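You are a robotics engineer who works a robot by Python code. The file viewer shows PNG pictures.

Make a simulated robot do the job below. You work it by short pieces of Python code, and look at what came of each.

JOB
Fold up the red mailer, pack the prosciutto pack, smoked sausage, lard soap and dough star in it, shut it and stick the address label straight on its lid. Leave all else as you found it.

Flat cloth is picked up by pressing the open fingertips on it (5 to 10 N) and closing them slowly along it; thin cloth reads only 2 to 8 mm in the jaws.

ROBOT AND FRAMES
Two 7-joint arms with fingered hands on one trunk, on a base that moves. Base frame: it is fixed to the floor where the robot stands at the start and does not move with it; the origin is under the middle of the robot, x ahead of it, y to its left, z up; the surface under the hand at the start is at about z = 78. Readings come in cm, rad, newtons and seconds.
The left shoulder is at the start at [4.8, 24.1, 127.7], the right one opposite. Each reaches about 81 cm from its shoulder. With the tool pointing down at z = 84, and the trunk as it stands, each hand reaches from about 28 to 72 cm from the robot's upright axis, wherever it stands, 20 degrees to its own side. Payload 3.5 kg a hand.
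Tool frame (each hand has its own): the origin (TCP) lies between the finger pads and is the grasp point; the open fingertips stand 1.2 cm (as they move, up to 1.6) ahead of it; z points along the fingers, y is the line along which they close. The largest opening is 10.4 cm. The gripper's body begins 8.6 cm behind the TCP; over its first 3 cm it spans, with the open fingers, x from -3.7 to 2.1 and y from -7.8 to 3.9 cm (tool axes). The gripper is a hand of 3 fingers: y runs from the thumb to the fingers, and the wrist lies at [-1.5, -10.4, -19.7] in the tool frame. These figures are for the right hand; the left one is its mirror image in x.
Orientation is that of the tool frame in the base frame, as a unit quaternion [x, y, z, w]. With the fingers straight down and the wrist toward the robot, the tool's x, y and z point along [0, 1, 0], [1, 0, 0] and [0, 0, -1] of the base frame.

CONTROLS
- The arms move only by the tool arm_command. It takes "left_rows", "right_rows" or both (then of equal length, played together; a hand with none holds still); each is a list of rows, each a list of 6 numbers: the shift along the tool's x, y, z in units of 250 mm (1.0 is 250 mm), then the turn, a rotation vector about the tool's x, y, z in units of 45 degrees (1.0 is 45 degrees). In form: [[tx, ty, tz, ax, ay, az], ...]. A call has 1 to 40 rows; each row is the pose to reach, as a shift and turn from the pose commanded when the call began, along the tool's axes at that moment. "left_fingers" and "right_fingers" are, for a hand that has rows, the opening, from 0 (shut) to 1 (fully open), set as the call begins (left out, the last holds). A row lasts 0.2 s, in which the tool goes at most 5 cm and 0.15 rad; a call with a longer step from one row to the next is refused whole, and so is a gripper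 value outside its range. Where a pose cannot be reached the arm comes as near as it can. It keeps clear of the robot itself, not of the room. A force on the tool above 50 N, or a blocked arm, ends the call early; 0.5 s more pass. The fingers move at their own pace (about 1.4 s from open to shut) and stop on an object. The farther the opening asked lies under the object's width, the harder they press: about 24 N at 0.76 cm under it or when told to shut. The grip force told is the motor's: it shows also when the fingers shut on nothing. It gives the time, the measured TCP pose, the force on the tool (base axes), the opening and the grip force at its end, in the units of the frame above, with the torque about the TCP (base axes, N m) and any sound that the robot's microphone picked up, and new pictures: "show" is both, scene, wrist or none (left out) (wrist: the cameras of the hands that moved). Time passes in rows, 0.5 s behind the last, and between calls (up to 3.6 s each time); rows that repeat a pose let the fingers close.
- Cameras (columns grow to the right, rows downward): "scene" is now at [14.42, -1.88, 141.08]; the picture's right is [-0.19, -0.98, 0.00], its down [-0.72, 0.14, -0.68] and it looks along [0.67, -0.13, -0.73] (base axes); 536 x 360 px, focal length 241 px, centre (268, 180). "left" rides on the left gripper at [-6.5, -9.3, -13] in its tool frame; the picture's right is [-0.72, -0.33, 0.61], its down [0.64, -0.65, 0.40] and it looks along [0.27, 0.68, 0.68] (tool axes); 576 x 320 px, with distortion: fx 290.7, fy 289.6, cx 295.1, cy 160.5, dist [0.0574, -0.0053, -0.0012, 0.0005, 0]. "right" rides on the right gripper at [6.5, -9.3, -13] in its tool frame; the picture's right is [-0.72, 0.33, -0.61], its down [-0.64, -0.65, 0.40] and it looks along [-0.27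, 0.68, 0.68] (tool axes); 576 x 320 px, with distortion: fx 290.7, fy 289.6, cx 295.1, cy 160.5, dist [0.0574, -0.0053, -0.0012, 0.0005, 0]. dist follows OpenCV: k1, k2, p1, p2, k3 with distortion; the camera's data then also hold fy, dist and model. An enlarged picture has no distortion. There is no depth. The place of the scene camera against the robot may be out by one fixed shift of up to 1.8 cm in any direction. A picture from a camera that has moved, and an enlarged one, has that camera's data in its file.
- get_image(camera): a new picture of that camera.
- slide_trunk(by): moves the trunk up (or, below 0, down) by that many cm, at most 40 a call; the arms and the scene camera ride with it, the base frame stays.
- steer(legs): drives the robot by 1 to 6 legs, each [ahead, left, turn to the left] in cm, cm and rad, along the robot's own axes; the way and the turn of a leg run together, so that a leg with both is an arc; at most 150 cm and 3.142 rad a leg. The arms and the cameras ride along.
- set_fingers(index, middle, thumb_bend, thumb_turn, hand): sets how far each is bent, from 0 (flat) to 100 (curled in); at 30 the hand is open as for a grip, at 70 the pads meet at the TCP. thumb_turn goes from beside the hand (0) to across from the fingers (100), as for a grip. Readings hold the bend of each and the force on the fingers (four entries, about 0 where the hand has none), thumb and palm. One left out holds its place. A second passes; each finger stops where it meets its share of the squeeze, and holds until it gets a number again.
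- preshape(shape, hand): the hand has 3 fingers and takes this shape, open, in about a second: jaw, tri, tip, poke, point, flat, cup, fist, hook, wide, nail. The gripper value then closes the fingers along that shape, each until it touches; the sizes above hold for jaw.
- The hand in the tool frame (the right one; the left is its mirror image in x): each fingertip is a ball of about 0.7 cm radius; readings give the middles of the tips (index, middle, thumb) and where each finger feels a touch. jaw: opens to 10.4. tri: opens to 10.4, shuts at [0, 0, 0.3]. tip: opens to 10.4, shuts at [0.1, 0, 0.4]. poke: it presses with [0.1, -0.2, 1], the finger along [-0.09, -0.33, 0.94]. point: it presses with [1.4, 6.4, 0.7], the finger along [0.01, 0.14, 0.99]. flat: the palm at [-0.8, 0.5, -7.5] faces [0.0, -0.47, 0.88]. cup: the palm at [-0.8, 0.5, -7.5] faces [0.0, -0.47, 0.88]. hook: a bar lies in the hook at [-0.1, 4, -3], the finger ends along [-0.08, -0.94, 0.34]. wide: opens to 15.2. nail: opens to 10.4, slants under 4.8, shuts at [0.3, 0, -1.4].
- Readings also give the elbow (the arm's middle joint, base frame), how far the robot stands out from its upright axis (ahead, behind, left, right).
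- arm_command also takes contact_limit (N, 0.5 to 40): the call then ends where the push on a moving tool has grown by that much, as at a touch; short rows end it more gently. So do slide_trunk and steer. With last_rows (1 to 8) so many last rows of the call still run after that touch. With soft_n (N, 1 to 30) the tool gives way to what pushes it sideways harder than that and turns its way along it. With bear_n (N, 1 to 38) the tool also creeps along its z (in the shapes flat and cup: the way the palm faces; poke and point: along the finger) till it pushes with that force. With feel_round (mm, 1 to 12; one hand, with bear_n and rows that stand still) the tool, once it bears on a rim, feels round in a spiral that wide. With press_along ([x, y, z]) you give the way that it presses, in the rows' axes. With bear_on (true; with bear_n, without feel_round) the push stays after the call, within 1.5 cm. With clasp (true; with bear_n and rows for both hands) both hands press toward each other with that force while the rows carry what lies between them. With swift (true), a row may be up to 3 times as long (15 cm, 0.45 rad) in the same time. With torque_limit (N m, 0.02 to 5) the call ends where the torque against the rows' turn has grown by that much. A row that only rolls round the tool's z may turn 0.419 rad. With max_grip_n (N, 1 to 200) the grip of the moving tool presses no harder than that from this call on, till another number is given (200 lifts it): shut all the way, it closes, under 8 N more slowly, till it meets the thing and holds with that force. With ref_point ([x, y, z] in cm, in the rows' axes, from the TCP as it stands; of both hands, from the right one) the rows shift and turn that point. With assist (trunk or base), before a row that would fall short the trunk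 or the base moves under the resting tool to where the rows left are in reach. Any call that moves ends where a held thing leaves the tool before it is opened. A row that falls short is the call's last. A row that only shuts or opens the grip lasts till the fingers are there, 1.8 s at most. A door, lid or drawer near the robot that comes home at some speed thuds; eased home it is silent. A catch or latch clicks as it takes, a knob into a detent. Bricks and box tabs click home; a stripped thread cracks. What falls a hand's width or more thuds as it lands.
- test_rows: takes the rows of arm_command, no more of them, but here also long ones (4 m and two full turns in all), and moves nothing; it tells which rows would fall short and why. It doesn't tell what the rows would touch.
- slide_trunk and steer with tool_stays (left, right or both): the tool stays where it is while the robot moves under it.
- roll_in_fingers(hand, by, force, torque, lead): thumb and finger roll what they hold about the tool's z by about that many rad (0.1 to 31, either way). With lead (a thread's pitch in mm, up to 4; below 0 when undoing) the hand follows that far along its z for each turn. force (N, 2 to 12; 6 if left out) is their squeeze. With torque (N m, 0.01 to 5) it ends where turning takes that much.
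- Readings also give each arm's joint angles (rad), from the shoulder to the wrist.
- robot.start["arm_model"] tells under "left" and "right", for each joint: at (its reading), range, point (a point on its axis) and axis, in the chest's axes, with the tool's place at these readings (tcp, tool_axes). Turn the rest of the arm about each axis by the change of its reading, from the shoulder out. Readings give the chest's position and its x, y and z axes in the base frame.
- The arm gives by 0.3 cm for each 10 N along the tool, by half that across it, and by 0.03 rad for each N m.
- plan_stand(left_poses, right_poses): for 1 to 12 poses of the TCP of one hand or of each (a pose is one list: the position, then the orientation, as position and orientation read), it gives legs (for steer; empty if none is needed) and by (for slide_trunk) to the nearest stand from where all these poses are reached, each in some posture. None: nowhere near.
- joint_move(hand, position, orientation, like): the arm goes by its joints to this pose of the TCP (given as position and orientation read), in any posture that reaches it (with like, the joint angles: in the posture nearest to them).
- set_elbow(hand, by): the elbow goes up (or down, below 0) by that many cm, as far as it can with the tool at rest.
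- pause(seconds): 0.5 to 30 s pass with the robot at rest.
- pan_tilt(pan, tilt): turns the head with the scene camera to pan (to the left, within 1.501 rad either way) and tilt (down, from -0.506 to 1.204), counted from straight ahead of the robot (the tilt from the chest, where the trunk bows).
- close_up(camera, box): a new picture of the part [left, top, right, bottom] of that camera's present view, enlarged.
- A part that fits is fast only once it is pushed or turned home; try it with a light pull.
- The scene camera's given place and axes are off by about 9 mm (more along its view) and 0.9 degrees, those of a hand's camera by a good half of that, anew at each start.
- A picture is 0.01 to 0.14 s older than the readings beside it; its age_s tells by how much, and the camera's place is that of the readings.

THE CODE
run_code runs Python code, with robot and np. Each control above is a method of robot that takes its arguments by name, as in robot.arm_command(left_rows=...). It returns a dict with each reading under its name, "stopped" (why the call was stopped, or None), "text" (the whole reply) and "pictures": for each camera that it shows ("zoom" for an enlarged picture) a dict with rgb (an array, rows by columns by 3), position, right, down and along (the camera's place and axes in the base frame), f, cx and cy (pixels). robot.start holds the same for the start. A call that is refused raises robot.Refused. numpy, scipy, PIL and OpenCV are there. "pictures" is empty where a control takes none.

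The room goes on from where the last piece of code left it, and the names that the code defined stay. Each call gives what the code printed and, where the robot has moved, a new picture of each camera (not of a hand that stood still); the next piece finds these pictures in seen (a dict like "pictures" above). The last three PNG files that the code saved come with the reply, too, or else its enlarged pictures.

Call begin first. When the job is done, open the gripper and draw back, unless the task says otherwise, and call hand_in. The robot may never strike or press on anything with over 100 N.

Request:
begin()

```text
The code runs in /workdir/runs/start0.
t: 0.0
left_position: [36.36, 18.98, 97.78]
left_orientation: [0.707, 0.707, 0.0, 0.0]
left_force: [0.6, 0.7, 0.0]
left_wrist_torque: [-0.01, 0.0, -0.03]
left_width: 10.39
left_gripper_force: 0.1
left_shape: jaw
left_bend: [30.0, 30.0, 30.0, 97.0]
left_finger forces: [0.0, 0.0, 0.1, 0.1, 0.0, 0.1]
left_fingertips: [[-0.67, 5.81, 0.32], [1.07, 5.82, 0.39], [0.01, -5.9, 0.12]]
left_joint angles: [0.093, 0.218, -0.265, 2.508, 0.016, -1.845, 0.346]
left_elbow: [7.98, 30.02, 97.9]
right_position: [42.18, -20.46, 101.44]
right_orientation: [0.707, 0.707, 0.0, -0.001]
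right_force: [0.0, -0.1, -1.0]
right_wrist_torque: [-0.02, 0.0, 0.04]
right_width: 10.38
right_gripper_force: 0.1
right_shape: jaw
right_bend: [30.0, 30.0, 30.0, 97.0]
right_finger forces: [0.1, 0.0, 0.0, 0.0, 0.0, 0.1]
right_fingertips: [[0.63, 5.78, 0.3], [-1.07, 5.89, 0.41], [0.09, -5.93, 0.23]]
right_joint angles: [0.33, 0.138, -0.154, 2.351, 0.072, -1.941, 0.222]
right_elbow: [14.97, -27.85, 99.43]
trunk travel left (down, up): [-37.3, 38.1]
robot x, y, heading: [0.23, -0.02, -0.0]
stands out: [49.7, 24.0, 35.9, 33.2]
chest position: [2.71, 0.02, 127.97]
chest axes: [[0.9971, 0.0, -0.0767], [0.0, 1.0, 0.0], [0.0767, 0.0, 0.9971]]
head pan, tilt: [-0.188, 0.824]
at 0 s; pictures: scene, right, left
```

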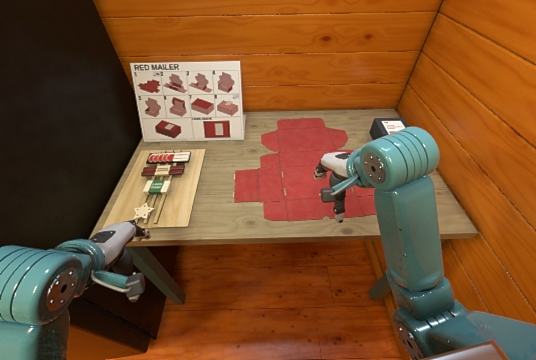

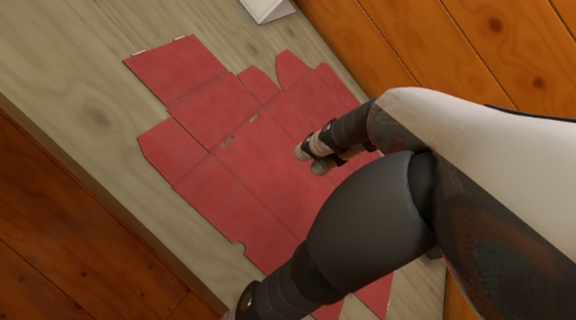

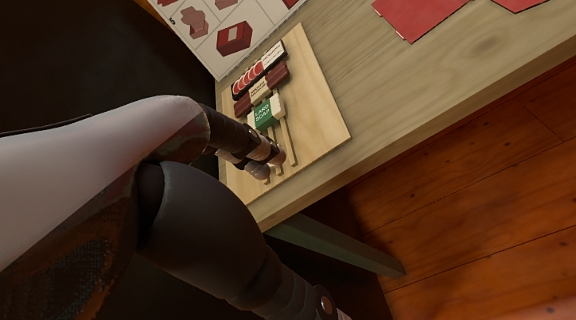

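```python
from PIL import Image
import cv2
def save(p,name,scale=1):
    im=Image.fromarray(np.asarray(p['rgb']).astype(np.uint8))
    if scale!=1: im=im.resize((int(im.width*scale),int(im.height*scale)),Image.LANCZOS)
    im.save(name)
r=robot.close_up(camera='scene',box=[125,55,250,145]); print(r['text']); print({k:v for k,v in r['pictures']['zoom'].items() if k!='rgb'}, r['pictures']['zoom']['rgb'].shape)
save(r['pictures']['zoom'],'a.png')
r=robot.close_up(camera='scene',box=[110,135,230,235]); save(r['pictures']['zoom'],'b.png')
r=robot.close_up(camera='scene',box=[220,100,420,235]); save(r['pictures']['zoom'],'c.png')
print(robot.start.keys()); print(robot.start['arm_model'])
```

```text
4.00 times; it has an f, cx and cy of its own
{'position': array([ 14.42,  -1.88, 141.08]), 'right': array([-0.1879, -0.9822,  0.    ]), 'down': array([-0.7212,  0.138 , -0.6788]), 'along': array([ 0.6667, -0.1275, -0.7343]), 'f': 964.5, 'cx': 590.0, 'cy': 500.0, 'age_s': 0.039} (360, 536, 3)
dict_keys(['stopped', 'text', 't', 'left_position', 'left_orientation', 'left_force', 'left_wrist_torque', 'left_width', 'left_gripper_force', 'left_shape', 'left_bend', 'left_finger forces', 'left_fingertips', 'left_joint angles', 'left_elbow', 'right_position', 'right_orientation', 'right_force', 'right_wrist_torque', 'right_width', 'right_gripper_force', 'right_shape', 'right_bend', 'right_finger forces', 'right_fingertips', 'right_joint angles', 'right_elbow', 'trunk travel left (down, up)', 'robot x, y, heading', 'stands out', 'chest position', 'chest axes', 'head pan, tilt', 'pictures', 'arm_model'])
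{'left': {'at': [0.09198, 0.21886, -0.26546, 2.50717, 0.01518, -1.84464, 0.34627], 'range': [[-1.15192, 2.96706], [-0.40143, 2.56563], [-2.56563, 2.56563], [0.03491, 2.51327], [-2.86234, 2.86234], [-2.00713, 2.00713], [-3.00197, 3.00197]], 'point': [[2.0, 17.35, 0.0], [2.0, 24.05, 0.0], [2.81, 26.02, -8.79], [7.48, 29.87, -29.22], [14.33, 26.73, -23.66], [23.8, 20.55, -8.48], [27.44, 20.55, -12.61]], 'axis': [[0.0, -1.0, 0.0], [0.9958, 0.0, 0.0919], [-0.0897, -0.2172, 0.972], [-0.242, -0.9419, -0.2328], [-0.5004, 0.3267, -0.8018], [-0.2547, -0.9406, -0.2244], [-0.6613, 0.0001, 0.7501]], 'slides': [False, False, False, False, False, False, False], 'tcp': [35.73, 19.03, -27.35], 'tool_axes': [[0.0001, 1.0, -0.0001], [0.9971, -0.0001, 0.0767], [0.0767, -0.0001, -0.9971]]}, 'right': {'at': [0.33022, 0.13753, -0.15411, 2.35113, 0.07156, -1.94063, 0.22096], 'range': [[-1.15192, 2.96706], [-0.40143, 2.56563], [-2.56563, 2.56563], [0.03491, 2.51327], [-2.86234, 2.86234], [-2.00713, 2.00713], [-3.00197, 3.00197]], 'point': [[2.0, -17.35, 0.0], [2.0, -24.05, 0.0], [4.91, -25.29, -8.48], [14.39, -27.75, -27.4], [20.9, -25.9, -20.93], [29.29, -22.03, -4.41], [32.93, -22.03, -8.53]], 'axis': [[0.0, -1.0, 0.0], [-0.946, 0.0, -0.3243], [0.3212, -0.137, -0.937], [0.1013, -0.9788, 0.1779], [0.4432, 0.2045, 0.8728], [0.1648, -0.9756, 0.1449], [0.6613, 0.0003, -0.7501]], 'slides': [False, False, False, False, False, False, False], 'tcp': [41.22, -20.51, -23.27], 'tool_axes': [[-0.0003, 1.0, 0.0001], [0.9971, 0.0003, 0.0767], [0.0767, 0.0001, -0.9971]]}}
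at 0 s; pictures: a.png, b.png, c.png
```

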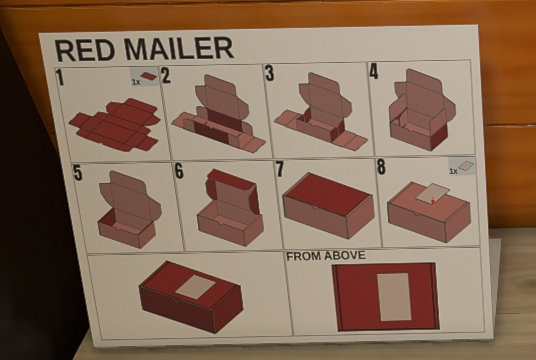

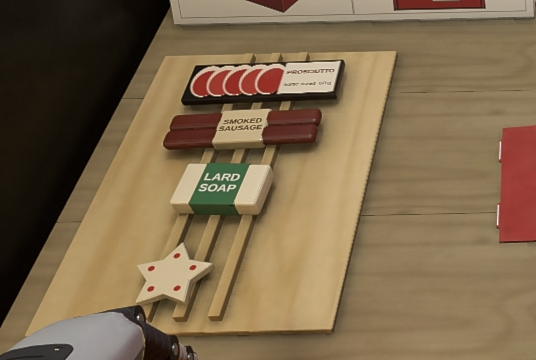

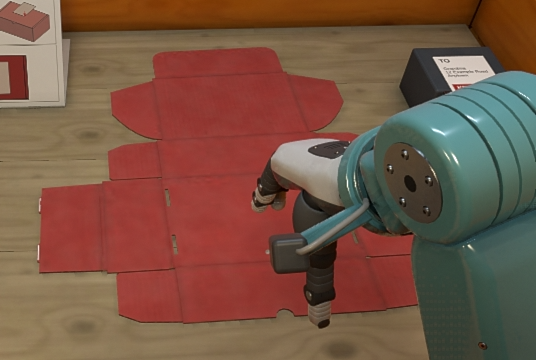

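```python
r=robot.close_up(camera='scene',box=[130,68,190,108]); save(r['pictures']['zoom'],'a.png',2)
r=robot.close_up(camera='scene',box=[182,66,242,106]); save(r['pictures']['zoom'],'b.png',2)
r=robot.close_up(camera='scene',box=[135,90,195,130]); save(r['pictures']['zoom'],'c.png',2)
```

```text
at 0 s; pictures: a.png, b.png, c.png
```

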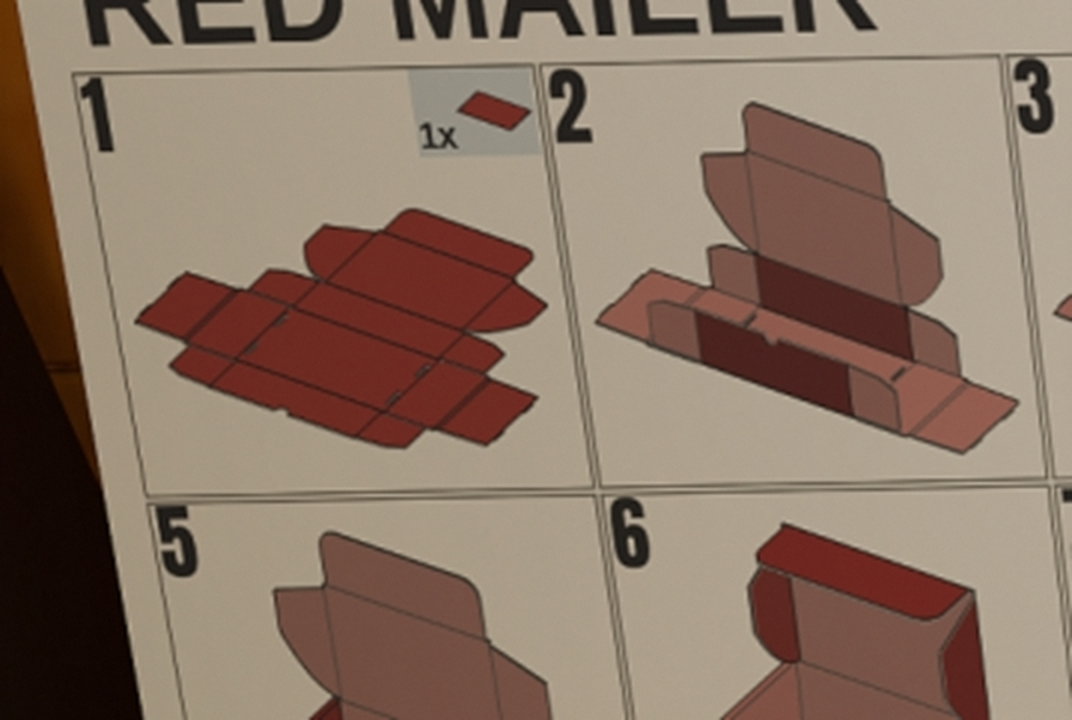

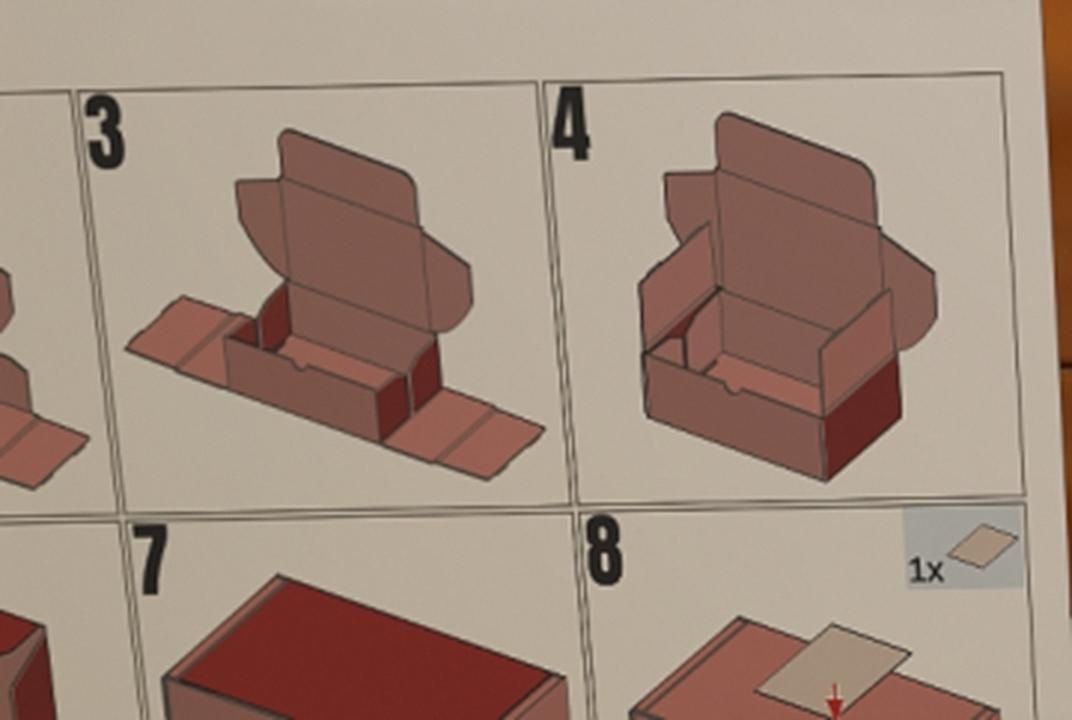

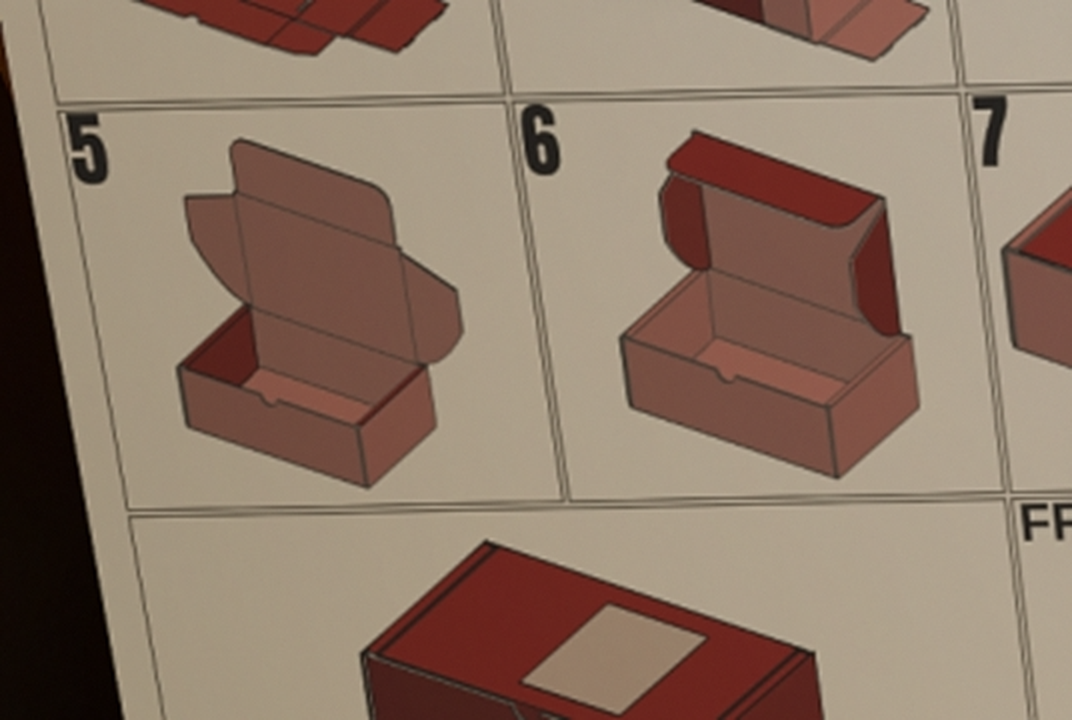

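```python
from scipy.spatial.transform import Rotation as Rot, Slerp
S={'last':robot.start}
def upd(r):
    if 'left_position' in r and 'right_position' in r: S['last']=r
    else:
        S['last']={**S['last'],**{k:v for k,v in r.items() if k!='pictures'}}
    return r
def pose(h):
    r=S['last']; return np.array(r[h+'_position'],float), Rot.from_quat(r[h+'_orientation'])
def Rax(z,y):
    z=np.array(z,float); z/=np.linalg.norm(z); y=np.array(y,float); y-=z*(y@z); y/=np.linalg.norm(y)
    return Rot.from_matrix(np.c_[np.cross(y,z),y,z])
DOWN=Rax([0,0,-1],[1,0,0])
def interp(p0,R0,wps,step=3.0,astep=0.12):
    out=[]; p,R=p0,R0
    for (q,Q) in wps:
        q=np.array(q,float)
        if Q is None: Q=R
        n=int(max(1,np.ceil(np.linalg.norm(q-p)/step-1e-6),np.ceil((R.inv()*Q).magnitude()/astep-1e-6)))
        rv=(R.inv()*Q).as_rotvec()
        for i in range(1,n+1): out.append((p+(q-p)*i/n, R*Rot.from_rotvec(rv*i/n)))
        p,R=q,Q
    return out
def torows(p0,R0,ps):
    return [list(map(float,np.r_[R0.inv().apply(p-p0)/25.0,(R0.inv()*R).as_rotvec()/(np.pi/4)])) for p,R in ps]
def brief(r,hs=('left','right')):
    print('t',r.get('t'),'stopped:',r.get('stopped'))
    for h in hs:
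        if h+'_position' in r:
            print(' ',h,r[h+'_position'],r[h+'_orientation'],'F',r[h+'_force'],'T',r[h+'_wrist_torque'],'w',r[h+'_width'],'g',r[h+'_gripper_force'],'ff',r[h+'_finger forces'])
r=robot.test_rows(right_rows=torows(*pose('right'),[(np.array([35,-48,112.]),DOWN)])); print(r['text'])
p0,R0=pose('right')
r=upd(robot.arm_command(right_rows=torows(p0,R0,interp(p0,R0,[([36,-42,108],DOWN)])),show='scene')); print(r['text'])
```

```text
every row is in reach
right fingertips at the last pose, as now bent (base frame): [[40.7, -47.4, 111.8], [40.8, -49.1, 111.7], [29.0, -48.0, 111.9]]
t: 2.1
left_position: [36.37, 18.99, 97.75]
left_orientation: [0.707, 0.707, 0.0, 0.0]
left_force: [-0.1, -0.8, 1.0]
left_wrist_torque: [0.02, -0.02, -0.01]
left_width: 10.39
left_gripper_force: 0.2
left_shape: jaw
left_bend: [30.0, 30.0, 30.0, 97.0]
left_finger forces: [0.0, 0.1, 0.0, 0.1, 0.0, 0.1]
left_fingertips: [[-0.67, 5.81, 0.32], [1.07, 5.82, 0.39], [0.01, -5.9, 0.12]]
left_joint angles: [0.089, 0.22, -0.265, 2.505, 0.016, -1.841, 0.347]
left_elbow: [8.03, 29.94, 98.23]
right_position: [35.88, -42.1, 108.0]
right_orientation: [0.706, 0.708, 0.001, -0.001]
right_force: [-0.1, 0.4, 0.9]
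right_wrist_torque: [0.02, 0.03, 0.0]
right_width: 10.38
right_gripper_force: 0.0
right_shape: jaw
right_bend: [30.0, 30.0, 30.0, 97.0]
right_finger forces: [0.0, 0.0, 0.1, 0.0, 0.1, 0.1]
right_fingertips: [[0.63, 5.78, 0.3], [-1.07, 5.89, 0.41], [0.09, -5.93, 0.23]]
right_joint angles: [-0.042, 0.859, 0.62, 2.321, 1.028, -1.712, 0.244]
right_elbow: [4.83, -48.17, 109.21]
right joints allow a turn about the tool's z of: [1.047, -3.665]
trunk travel left (down, up): [-37.3, 38.1]
robot x, y, heading: [0.23, -0.02, -0.0]
stands out: [43.9, 24.0, 35.9, 55.1]
chest position: [2.74, -0.07, 127.87]
chest axes: [[0.9971, 0.0, -0.0764], [-0.0001, 1.0, -0.0001], [0.0764, 0.0001, 0.9971]]
head pan, tilt: [-0.188, 0.824]
at 2 s; pictures: scene, right
```

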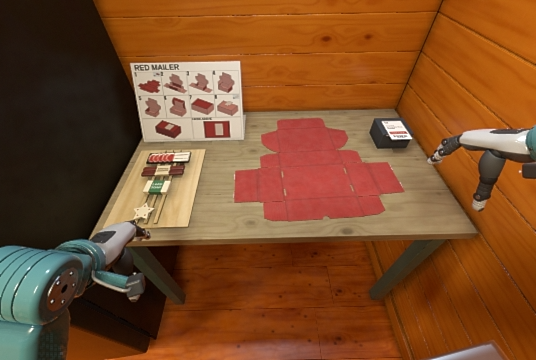

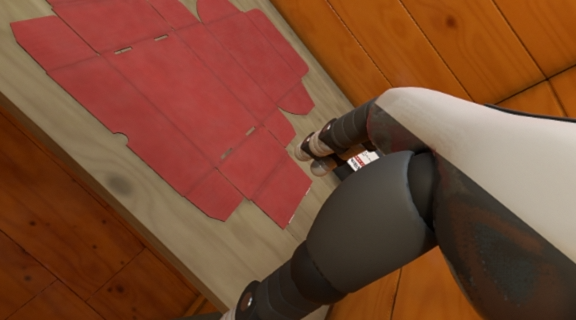

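```python
def zoom(cam,box,name,scale=2):
    r=robot.close_up(camera=cam,box=[float(b) for b in box]); p=r['pictures']['zoom']; save(p,name,scale); return p
Z1=zoom('scene',[228,108,412,230],'a.png')
Z2=zoom('scene',[360,108,420,156],'b.png')
Z3=zoom('scene',[195,112,243,144],'c.png')
for Z in (Z1,Z2,Z3): print({k:v for k,v in Z.items() if k!='rgb'})
```

```text
{'position': array([ 14.43,  -1.87, 141.15]), 'right': array([-1.878e-01, -9.822e-01,  1.000e-04]), 'down': array([-0.7213,  0.1378, -0.6787]), 'along': array([ 0.6666, -0.1276, -0.7344]), 'f': 702.4, 'cx': 116.5, 'cy': 212.0, 'age_s': 0.021}
{'position': array([ 14.43,  -1.87, 141.15]), 'right': array([-1.878e-01, -9.822e-01,  1.000e-04]), 'down': array([-0.7213,  0.1378, -0.6787]), 'along': array([ 0.6666, -0.1276, -0.7344]), 'f': 1808.4, 'cx': -647.0, 'cy': 540.0, 'age_s': 0.021}
{'position': array([ 14.43,  -1.87, 141.15]), 'right': array([-1.878e-01, -9.822e-01,  1.000e-04]), 'down': array([-0.7213,  0.1378, -0.6787]), 'along': array([ 0.6666, -0.1276, -0.7344]), 'f': 2692.5, 'cx': 815.2, 'cy': 760.7, 'age_s': 0.021}
at 2 s; pictures: a.png, b.png, c.png
```

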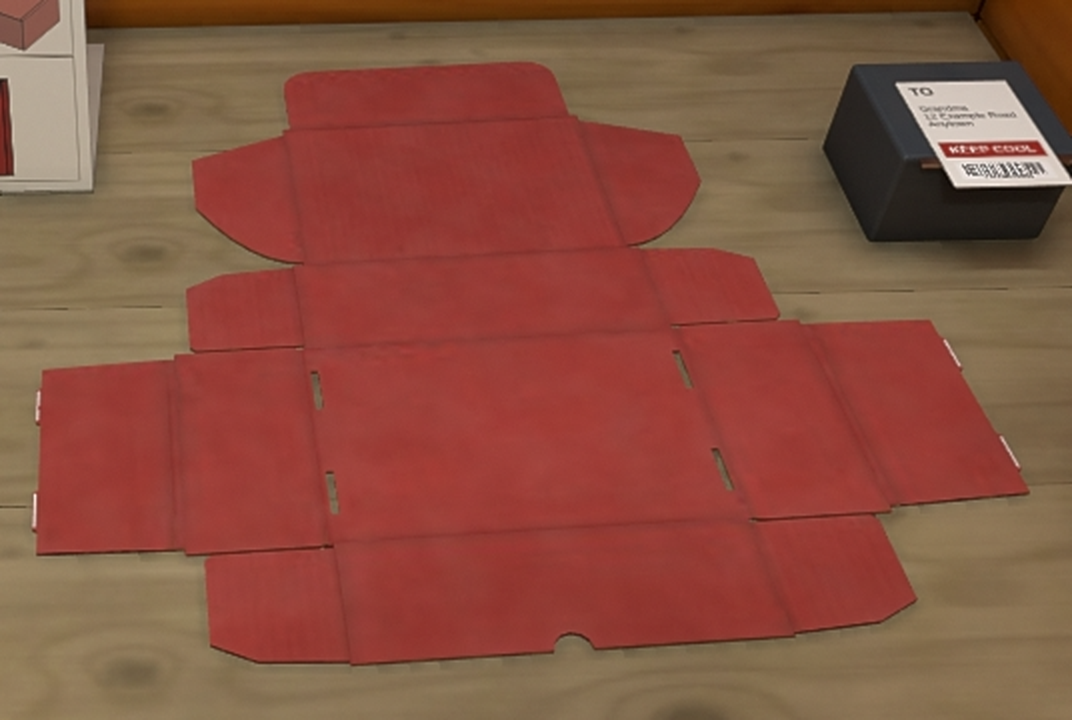

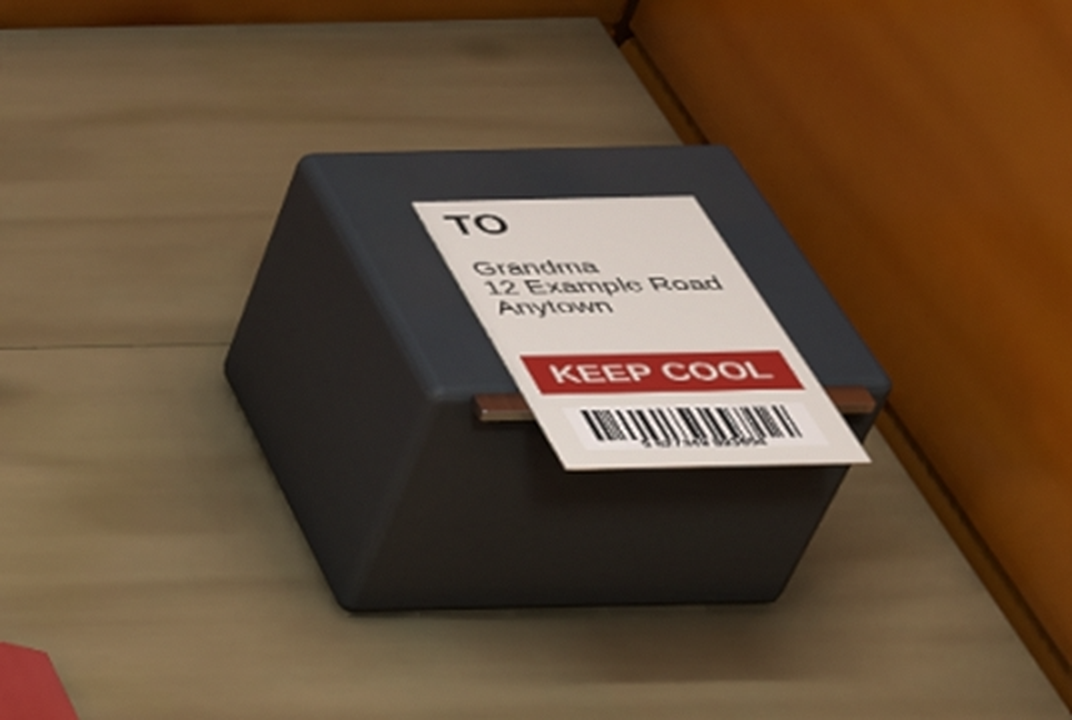

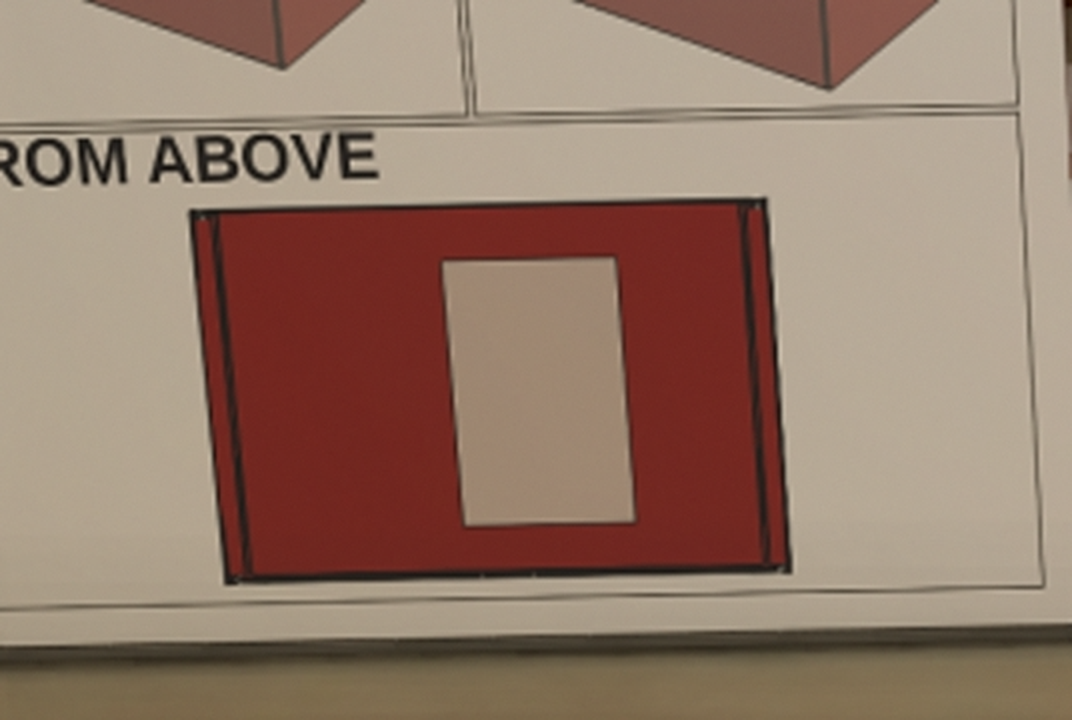

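```python
def ray(p,u,v):
    if 'dist' in p and p['dist'] is not None:
        K=np.array([[p['f'],0,p['cx']],[0,p.get('fy',p['f']),p['cy']],[0,0,1.]])
        x,y=cv2.undistortPoints(np.array([[[u,v]]],float),K,np.array(p['dist'],float))[0,0]
    else: x,y=(u-p['cx'])/p['f'],(v-p['cy'])/p['f']
    d=np.array(p['along'])+x*np.array(p['right'])+y*np.array(p['down'])
    return np.array(p['position'],float),d/np.linalg.norm(d)
def bp(p,u,v,z=78.0,s=1):
    o,d=ray(p,u/s,v/s); return o+d*(z-o[2])/d[2]
def proj(p,X):
    d=np.array(X,float)-p['position']; c=np.array([d@p['right'],d@p['down'],d@p['along']])
    if 'dist' in p and p['dist'] is not None:
        K=np.array([[p['f'],0,p['cx']],[0,p.get('fy',p['f']),p['cy']],[0,0,1.]])
        return cv2.projectPoints(c.reshape(1,3),np.zeros(3),np.zeros(3),K,np.array(p['dist'],float))[0][0,0]
    return np.array([p['cx']+p['f']*c[0]/c[2],p['cy']+p['f']*c[1]/c[2]])
np.set_printoptions(precision=2,suppress=True,linewidth=160)
pts={'base_FL':(331,545),'base_FR':(752,518),'base_BL':(303,349),'base_BR':(672,327),'front_L':(351,664),'front_R':(795,635),
'earFL_out1':(205,559),'earFL_out2':(210,646),'earFL3':(258,661),'earFR1':(880,514),'earFR2':(916,599),'earFR3':(882,621),
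'sideL_F':(186,554),'sideL_B':(175,355),'inL_F':(37,553),'inL_B':(43,370),'sideR_F':(890,511),'sideR_B':(797,321),'inR_F':(1028,492),'inR_B':(931,320),
'back_L':(295,265),'back_R':(645,248),'earBL1':(192,351),'earBL2':(187,289),'earBR1':(779,318),'earBR2':(753,258),
'lid_BL':(303,262),'lid_BR':(628,246),'lid_FL':(290,130),'lid_FR':(577,117),'dustL1':(192,160),'dustL2':(195,210),'dustR1':(682,135),'dustR2':(700,181),'tuckL':(300,72),'tuckR':(535,62),
'slotL1a':(315,371),'slotL1b':(319,409),'slotL2a':(331,472),'slotL2b':(335,514),'slotR1a':(677,351),'slotR1b':(688,388),'slotR2a':(716,449),'slotR2b':(730,490),'notch':(573,633)}
for k,v in pts.items(): print(k,bp(Z1,*v,78.2,2))
sc=seen['scene']
for k,v in {'tabFL':(88,246),'tabFR':(478,234),'tabBR':(396,109),'trayFR':(188,227),'trayBR':(205,149),'sheetR':(244,139),'sheetL':(143,141)}.items(): print(k,bp(sc,*v))
print('disp',bp(Z2,345,610,78,2),bp(Z2,778,601,78,2),bp(Z2,226,372,78,2))
print({k:v for k,v in seen['right'].items() if k!='rgb'})
```

```text
base_FL [ 61.38 -16.5   78.2 ]
base_FR [ 58.75 -40.72  78.2 ]
base_BL [ 77.16 -18.45  78.2 ]
base_BR [ 74.65 -42.53  78.2 ]
front_L [ 53.49 -15.68  78.2 ]
front_R [ 50.8  -39.49  78.2 ]
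earFL_out1 [61.75 -9.33 78.2 ]
earFL_out2 [55.99 -8.58 78.2 ]
earFL3 [ 54.59 -10.9   78.2 ]
earFR1 [ 57.64 -48.09  78.2 ]
earFR2 [ 51.75 -47.07  78.2 ]
earFR3 [ 50.76 -44.52  78.2 ]
sideL_F [62.29 -8.34 78.2 ]
sideL_B [ 78.16 -10.29  78.2 ]
inL_F [63.93 -0.12 78.2 ]
inL_B [78.39 -1.87 78.2 ]
sideR_F [ 57.74 -48.77  78.2 ]
sideR_B [ 73.66 -50.79  78.2 ]
inR_F [ 57.54 -57.4   78.2 ]
inR_B [ 72.1  -59.46  78.2 ]
back_L [ 85.27 -19.73  78.2 ]
back_R [ 82.47 -43.84  78.2 ]
earBL1 [ 78.32 -11.42  78.2 ]
earBL2 [ 84.24 -12.09  78.2 ]
earBR1 [ 74.14 -49.76  78.2 ]
earBR2 [ 80.09 -50.7   78.2 ]
lid_BL [ 85.47 -20.33  78.2 ]
lid_BR [ 82.9  -42.77  78.2 ]
lid_FL [100.5  -22.73  78.2 ]
lid_FR [ 98.02 -44.65  78.2 ]
dustL1 [ 98.21 -14.82  78.2 ]
dustL2 [ 92.4  -14.04  78.2 ]
dustR1 [ 94.34 -51.6   78.2 ]
dustR2 [ 88.8  -50.64  78.2 ]
tuckL [107.95 -25.18  78.2 ]
tuckR [105.8  -43.98  78.2 ]
slotL1a [ 75.08 -18.76  78.2 ]
slotL1b [ 71.81 -18.25  78.2 ]
slotL2a [ 66.68 -17.77  78.2 ]
slotL2b [ 63.53 -17.25  78.2 ]
slotR1a [ 72.48 -41.96  78.2 ]
slotR1b [ 69.24 -41.31  78.2 ]
slotR2a [ 64.12 -40.9   78.2 ]
slotR2b [ 60.95 -40.37  78.2 ]
notch [ 53.15 -27.85  78.2 ]
tabFL [56.24 42.28 78.  ]
tabFR [ 38.76 -69.72  78.  ]
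tabBR [106.51 -83.35  78.  ]
trayFR [57.29 14.54 78.  ]
trayBR [93.32  8.99 78.  ]
sheetR [96.86 -7.3  78.  ]
sheetL [103.46  34.46  78.  ]
disp [ 80.42 -59.59  78.  ] [ 78.57 -71.3   78.  ] [ 90.95 -61.44  78.  ]
{'position': array([ 26.58, -35.57, 121.05]), 'right': array([ 0.33, -0.72,  0.61]), 'down': array([-0.65, -0.64, -0.41]), 'along': array([ 0.68, -0.27, -0.68]), 'f': 290.7, 'cx': 295.1, 'cy': 160.5, 'fy': 289.6, 'dist': array([ 0.06, -0.01, -0.  ,  0.  ,  0.  ]), 'model': 'radial', 'age_s': 0.017}
at 2 s; pictures: none, as the robot has not moved
```

```python
r=upd(robot.pan_tilt(pan=-1.0,tilt=0.9)); PR=r['pictures']['scene']; save(PR,'a.png',2)
r=upd(robot.pan_tilt(pan=0.0,tilt=1.2)); PD=r['pictures']['scene']; save(PD,'b.png',2)
r=upd(robot.pan_tilt(pan=0.9,tilt=0.9)); PL=r['pictures']['scene']; save(PL,'c.png',2)
r=upd(robot.pan_tilt(pan=-0.3,tilt=0.85))
for P in (PR,PD,PL): print({k:v for k,v in P.items() if k!='rgb'})
```

```text
{'position': array([  9.65,  -7.95, 140.4 ]), 'right': array([-0.84, -0.54,  0.  ]), 'down': array([-0.42,  0.66, -0.62]), 'along': array([ 0.33, -0.52, -0.78]), 'f': 241.1, 'cx': 268.0, 'cy': 180.0, 'age_s': 0.027}
{'position': array([ 11.26,  -0.01, 137.98]), 'right': array([-0., -1.,  0.]), 'down': array([-0.93,  0.  , -0.36]), 'along': array([ 0.36, -0.  , -0.93]), 'f': 241.1, 'cx': 268.0, 'cy': 180.0, 'age_s': 0.029}
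{'position': array([ 10.41,   7.42, 140.41]), 'right': array([ 0.78, -0.62,  0.  ]), 'down': array([-0.49, -0.61, -0.62]), 'along': array([ 0.39,  0.49, -0.78]), 'f': 241.1, 'cx': 268.0, 'cy': 180.0, 'age_s': 0.028}
at 9 s; pictures: scene, a.png, b.png, c.png
```

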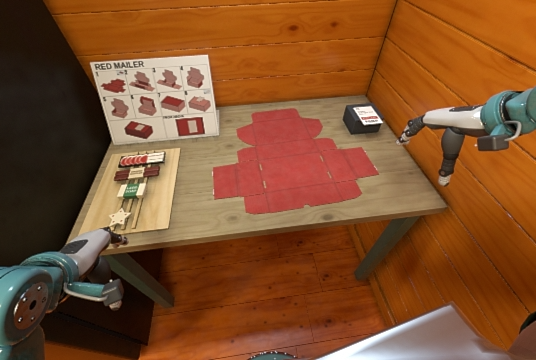

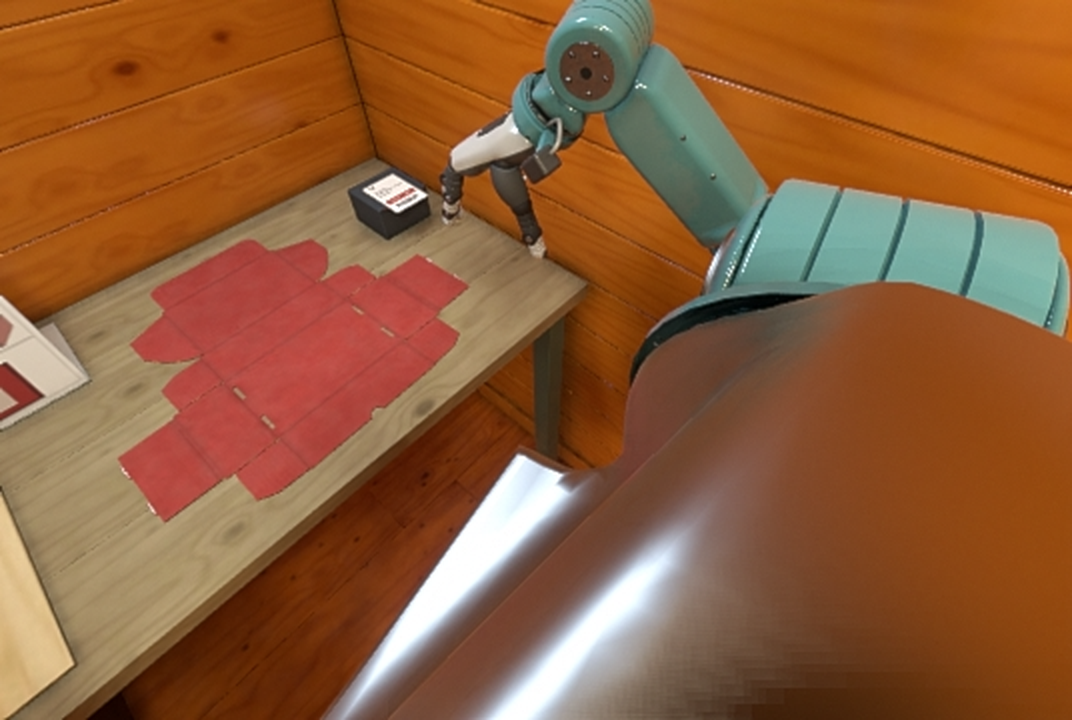

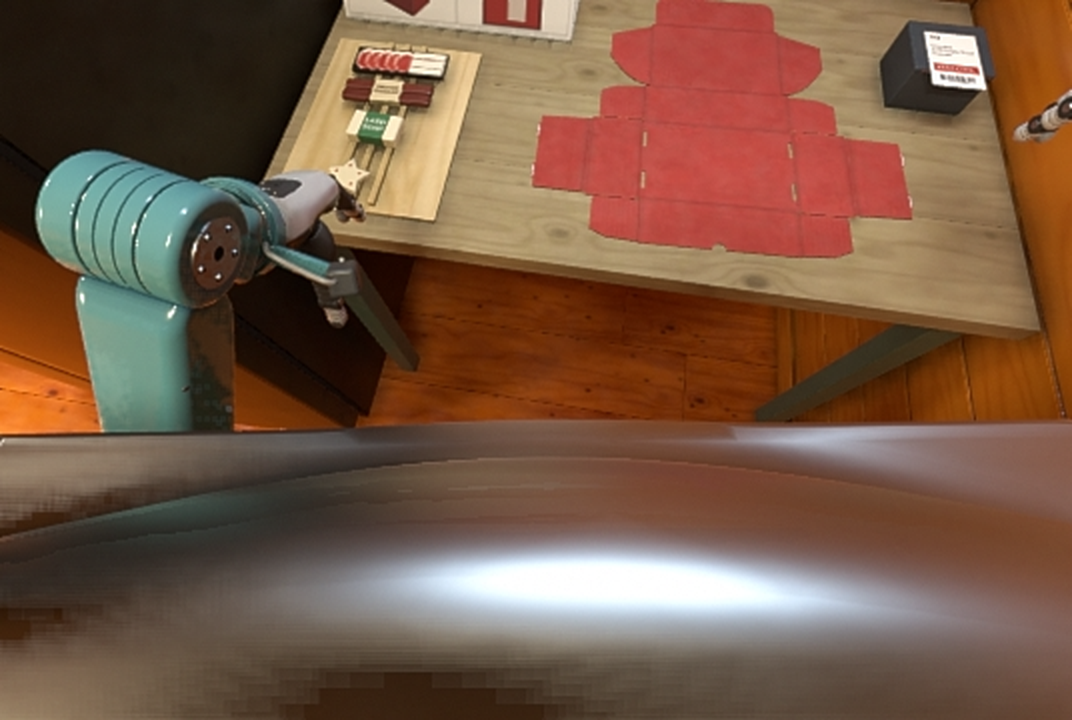

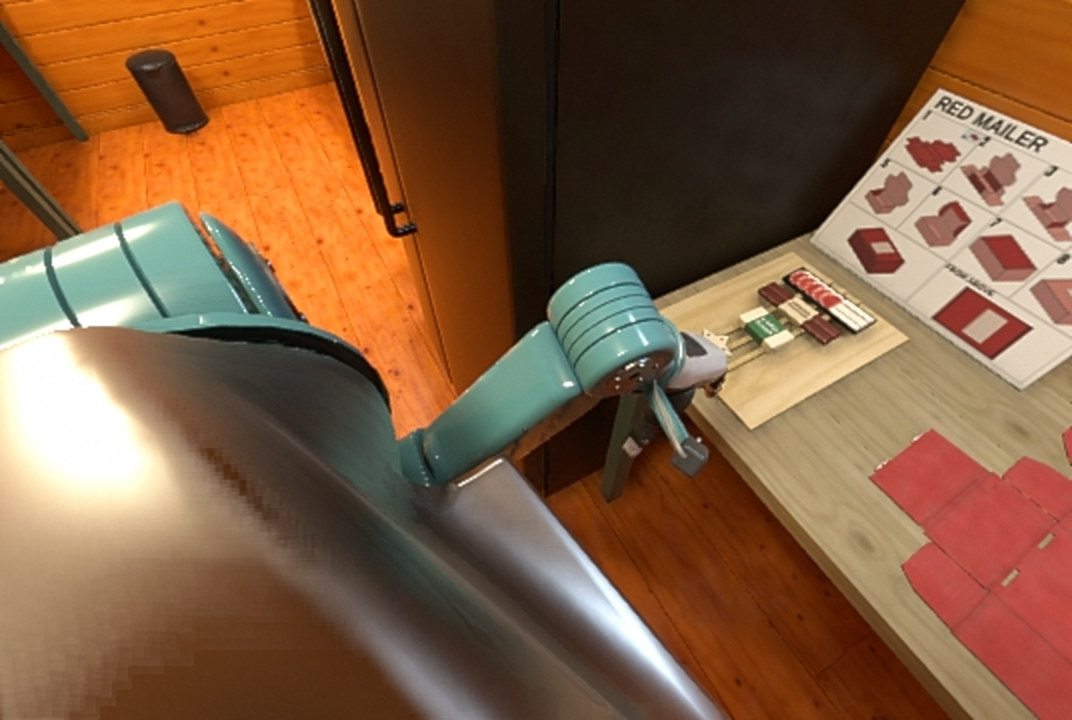

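```python
p0,R0=pose('right'); pl,Rl=pose('left')
a=interp(p0,R0,[([38,-20,104],DOWN)]); n=len(a)
b=[(pl+(np.array([38,20,104])-pl)*(i+1)/n,DOWN) for i in range(n)]
r=upd(robot.arm_command(right_rows=torows(p0,R0,a),left_rows=torows(pl,Rl,b))); brief(r); print(r['stands out'],r['right_elbow'])
r=upd(robot.steer(legs=[[10,-20,0],[0,0,-0.118],[6,0,0]])); print(r['text'])
r=upd(robot.pan_tilt(pan=0,tilt=0.9))
```

```text
t 10.2 stopped: None
  left [37.09, 19.36, 100.02] [0.707, 0.707, 0.0, 0.0] F [-0.1, 0.2, -0.8] T [0.02, -0.02, -0.01] w 10.39 g 0.1 ff [0.0, 0.1, 0.1, 0.0, 0.0, 0.0]
  right [36.98, -31.06, 106.06] [0.707, 0.707, 0.0, -0.001] F [1.1, 0.2, -0.3] T [0.01, -0.01, -0.01] w 10.38 g 0.0 ff [0.0, 0.0, 0.0, 0.1, 0.0, 0.0]
[44.8, 24.0, 36.4, 55.4] [9.65, -47.76, 109.51]
t: 15.9
left_position: [43.22, 7.25, 100.08]
left_orientation: [0.707, 0.707, 0.0, 0.0]
left_force: [-0.6, 0.6, -0.2]
left_wrist_torque: [-0.01, -0.01, -0.01]
left_width: 10.39
left_gripper_force: 0.1
left_shape: jaw
left_bend: [30.0, 30.0, 30.0, 97.0]
left_finger forces: [0.0, 0.0, 0.0, 0.0, 0.1, 0.0]
left_fingertips: [[-0.67, 5.81, 0.32], [1.07, 5.82, 0.39], [0.01, -5.9, 0.12]]
left_joint angles: [0.192, 0.234, -0.257, 2.512, 0.07, -1.937, 0.365]
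left_elbow: [16.99, 18.53, 98.7]
right_position: [43.29, -43.14, 106.04]
right_orientation: [0.707, 0.707, 0.0, -0.001]
right_force: [-0.4, 0.3, -1.2]
right_wrist_torque: [0.01, 0.01, -0.04]
right_width: 10.38
right_gripper_force: 0.1
right_shape: jaw
right_bend: [30.0, 30.0, 30.0, 97.0]
right_finger forces: [0.0, 0.0, 0.0, 0.1, 0.0, 0.0]
right_fingertips: [[0.63, 5.78, 0.3], [-1.07, 5.89, 0.41], [0.09, -5.93, 0.23]]
right_joint angles: [0.187, 0.89, 0.091, 2.51, 0.808, -1.744, 0.648]
right_elbow: [15.66, -60.23, 109.5]
trunk travel left (down, up): [-37.3, 38.1]
robot x, y, heading: [5.8, -12.25, -0.002]
stands out: [44.7, 24.0, 36.4, 55.4]
chest position: [8.92, -12.17, 127.78]
chest axes: [[0.9971, 0.0001, -0.0766], [-0.0001, 1.0, 0.0], [0.0766, 0.0, 0.9971]]
head pan, tilt: [-0.3, 0.852]
stops so far: 1
stopped in leg 1: the robot was blocked (the scanner: something stands in an arm's way); the commanded pose is now the measured one
at 17 s; pictures: scene, right, left
```

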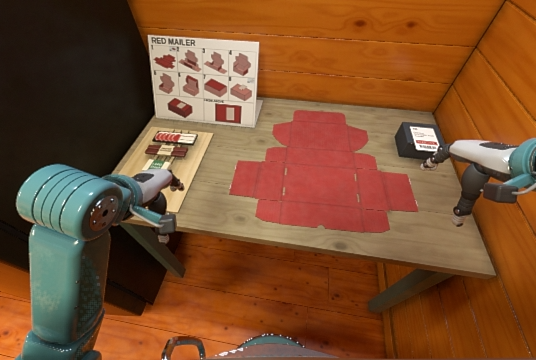

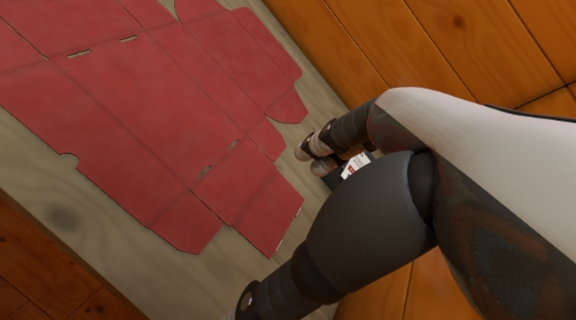

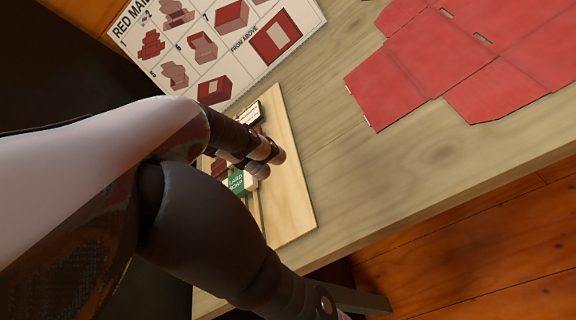

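```python
STD=('t:','left_','right_','trunk travel','robot x','stands out','chest ','head pan','left joints allow','right joints allow')
def extra(r):
    for l in r['text'].split('\n'):
        if not l.startswith(STD): print('  >>',l)
def brief(r,hs=('left','right')):
    print('t',r.get('t'),'stopped:',r.get('stopped'))
    for h in hs:
        if h+'_position' in r:
            print(' ',h,r[h+'_position'],r[h+'_orientation'],'F',r[h+'_force'],'T',r[h+'_wrist_torque'],'w',r[h+'_width'],'g',r[h+'_gripper_force'],'ff',r[h+'_finger forces'],'elb',r[h+'_elbow'])
    extra(r)
r=upd(robot.steer(legs=[[0,6,0]])); brief(r)
p0,R0=pose('right')
print(robot.test_rows(right_rows=torows(p0,R0,interp(p0,R0,[(p0+[6,6,-6],DOWN)])))['text'])
pl,Rl=pose('left')
r=upd(robot.arm_command(right_rows=torows(p0,R0,interp(p0,R0,[(p0+[6,6,-6],DOWN)])))); brief(r)
r=upd(robot.set_elbow(hand='right',by=-12)); brief(r); print(r['stands out'],r['right_joint angles'])
```

```text
t 18.4 stopped: None
  left [43.3, 13.33, 100.07] [0.707, 0.707, 0.0, 0.0] F [-0.4, 0.3, 0.8] T [0.0, 0.03, 0.01] w 10.39 g 0.0 ff [0.1, 0.1, 0.0, 0.0, 0.0, 0.0] elb [17.44, 24.24, 98.77]
  right [43.27, -37.22, 106.05] [0.707, 0.707, 0.0, -0.001] F [-0.5, 0.0, 0.8] T [-0.03, 0.02, -0.01] w 10.38 g 0.2 ff [0.0, 0.0, 0.0, 0.1, 0.1, 0.0] elb [15.76, -54.03, 109.37]
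  >> stops so far: 1
every row is in reach
right fingertips at the last pose, as now bent (base frame): [[55.0, -30.6, 99.7], [55.1, -32.3, 99.6], [43.3, -31.2, 99.8]]
t 19.6 stopped: None
  left [43.3, 13.31, 100.1] [0.707, 0.707, 0.0, 0.0] F [0.2, -0.6, 0.7] T [0.02, 0.01, -0.01] w 10.39 g 0.1 ff [0.0, 0.1, 0.0, 0.1, 0.0, 0.0] elb [17.44, 24.24, 98.77]
  right [49.22, -31.16, 99.92] [0.707, 0.707, 0.0, -0.001] F [-0.3, 0.7, 0.5] T [-0.02, 0.02, 0.03] w 10.38 g 0.0 ff [0.0, 0.0, 0.0, 0.1, 0.0, 0.0] elb [20.5, -48.95, 106.11]
  >> stops so far: 1
t 21.1 stopped: None
  left [43.31, 13.29, 100.08] [0.707, 0.707, 0.0, 0.0] F [-0.1, 0.3, 0.0] T [0.01, -0.01, 0.0] w 10.39 g 0.0 ff [0.0, 0.1, 0.0, 0.0, 0.0, 0.0] elb [16.53, 24.35, 98.99]
  right [49.24, -31.19, 99.97] [0.707, 0.707, 0.0, -0.001] F [0.3, -0.5, 0.2] T [-0.03, 0.0, 0.0] w 10.38 g 0.1 ff [0.1, 0.0, 0.1, 0.2, 0.0, 0.1] elb [19.83, -36.07, 99.16]
  >> right hand out of reach, approached as far as the arm can: row 1
  >> stops so far: 1
[50.7, 24.0, 36.4, 35.2] [0.286, 0.19, -0.003, 2.295, 0.18, -1.847, 0.134]
at 21 s; pictures: scene, right, left
```

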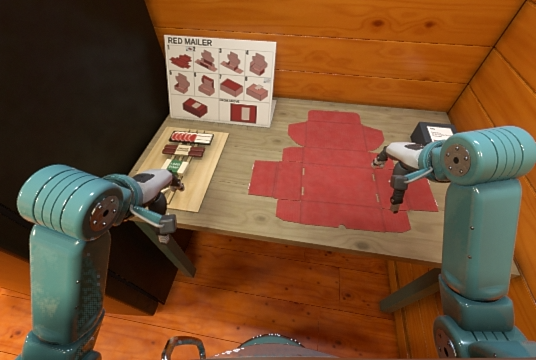

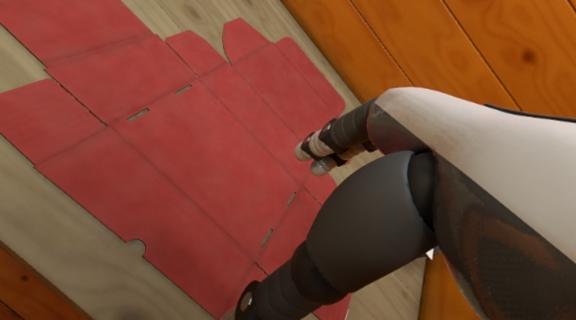

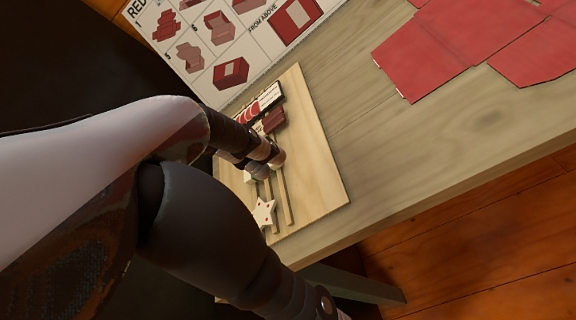

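```python
r=upd(robot.steer(legs=[[5,-13.5,0],[0,0,-0.118],[5,0,0]])); brief(r); print(r['robot x, y, heading'],r['stands out'],r['chest position'])
```

```text
t 24.0 stopped: None
  left [55.2, -5.18, 100.06] [0.747, 0.665, 0.0, 0.001] F [-0.8, 1.0, 0.2] T [0.01, -0.02, -0.01] w 10.39 g 0.0 ff [0.0, 0.0, 0.0, 0.0, 0.0, 0.0] elb [30.47, 8.84, 98.86]
  right [55.98, -50.07, 100.09] [0.747, 0.665, 0.0, 0.001] F [0.7, -0.9, -0.1] T [0.0, -0.01, 0.03] w 10.38 g 0.1 ff [0.0, 0.0, 0.1, 0.0, 0.0, 0.0] elb [26.3, -51.62, 99.23]
  >> stops so far: 1
[15.99, -20.68, -0.115] [50.7, 24.0, 36.4, 35.3] [18.82, -20.61, 127.93]
at 24 s; pictures: scene, right, left
```

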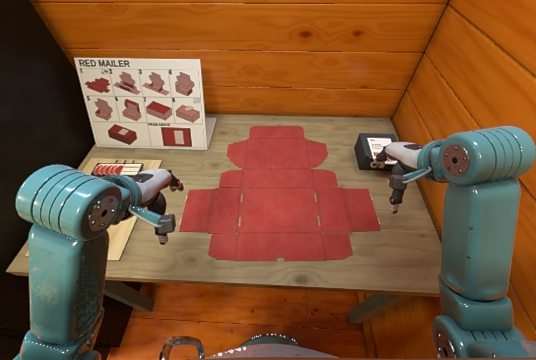

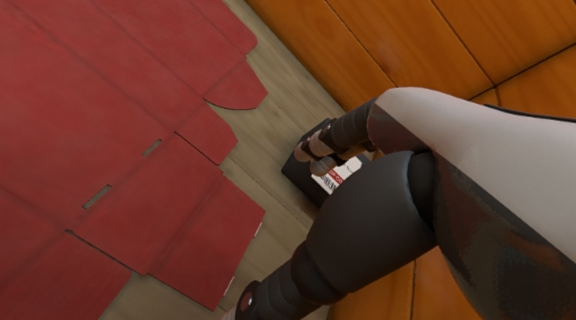

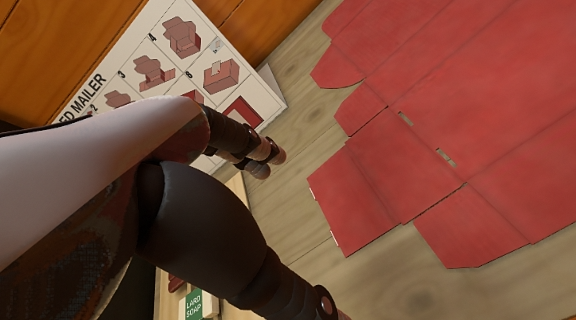

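```python
Z1=zoom('scene',[170,120,390,268],'a.png')
Z2=zoom('left',[290,60,576,280],'b.png')
Z3=zoom('right',[20,80,300,320],'c.png')
```

```text
at 24 s; pictures: a.png, b.png, c.png
```

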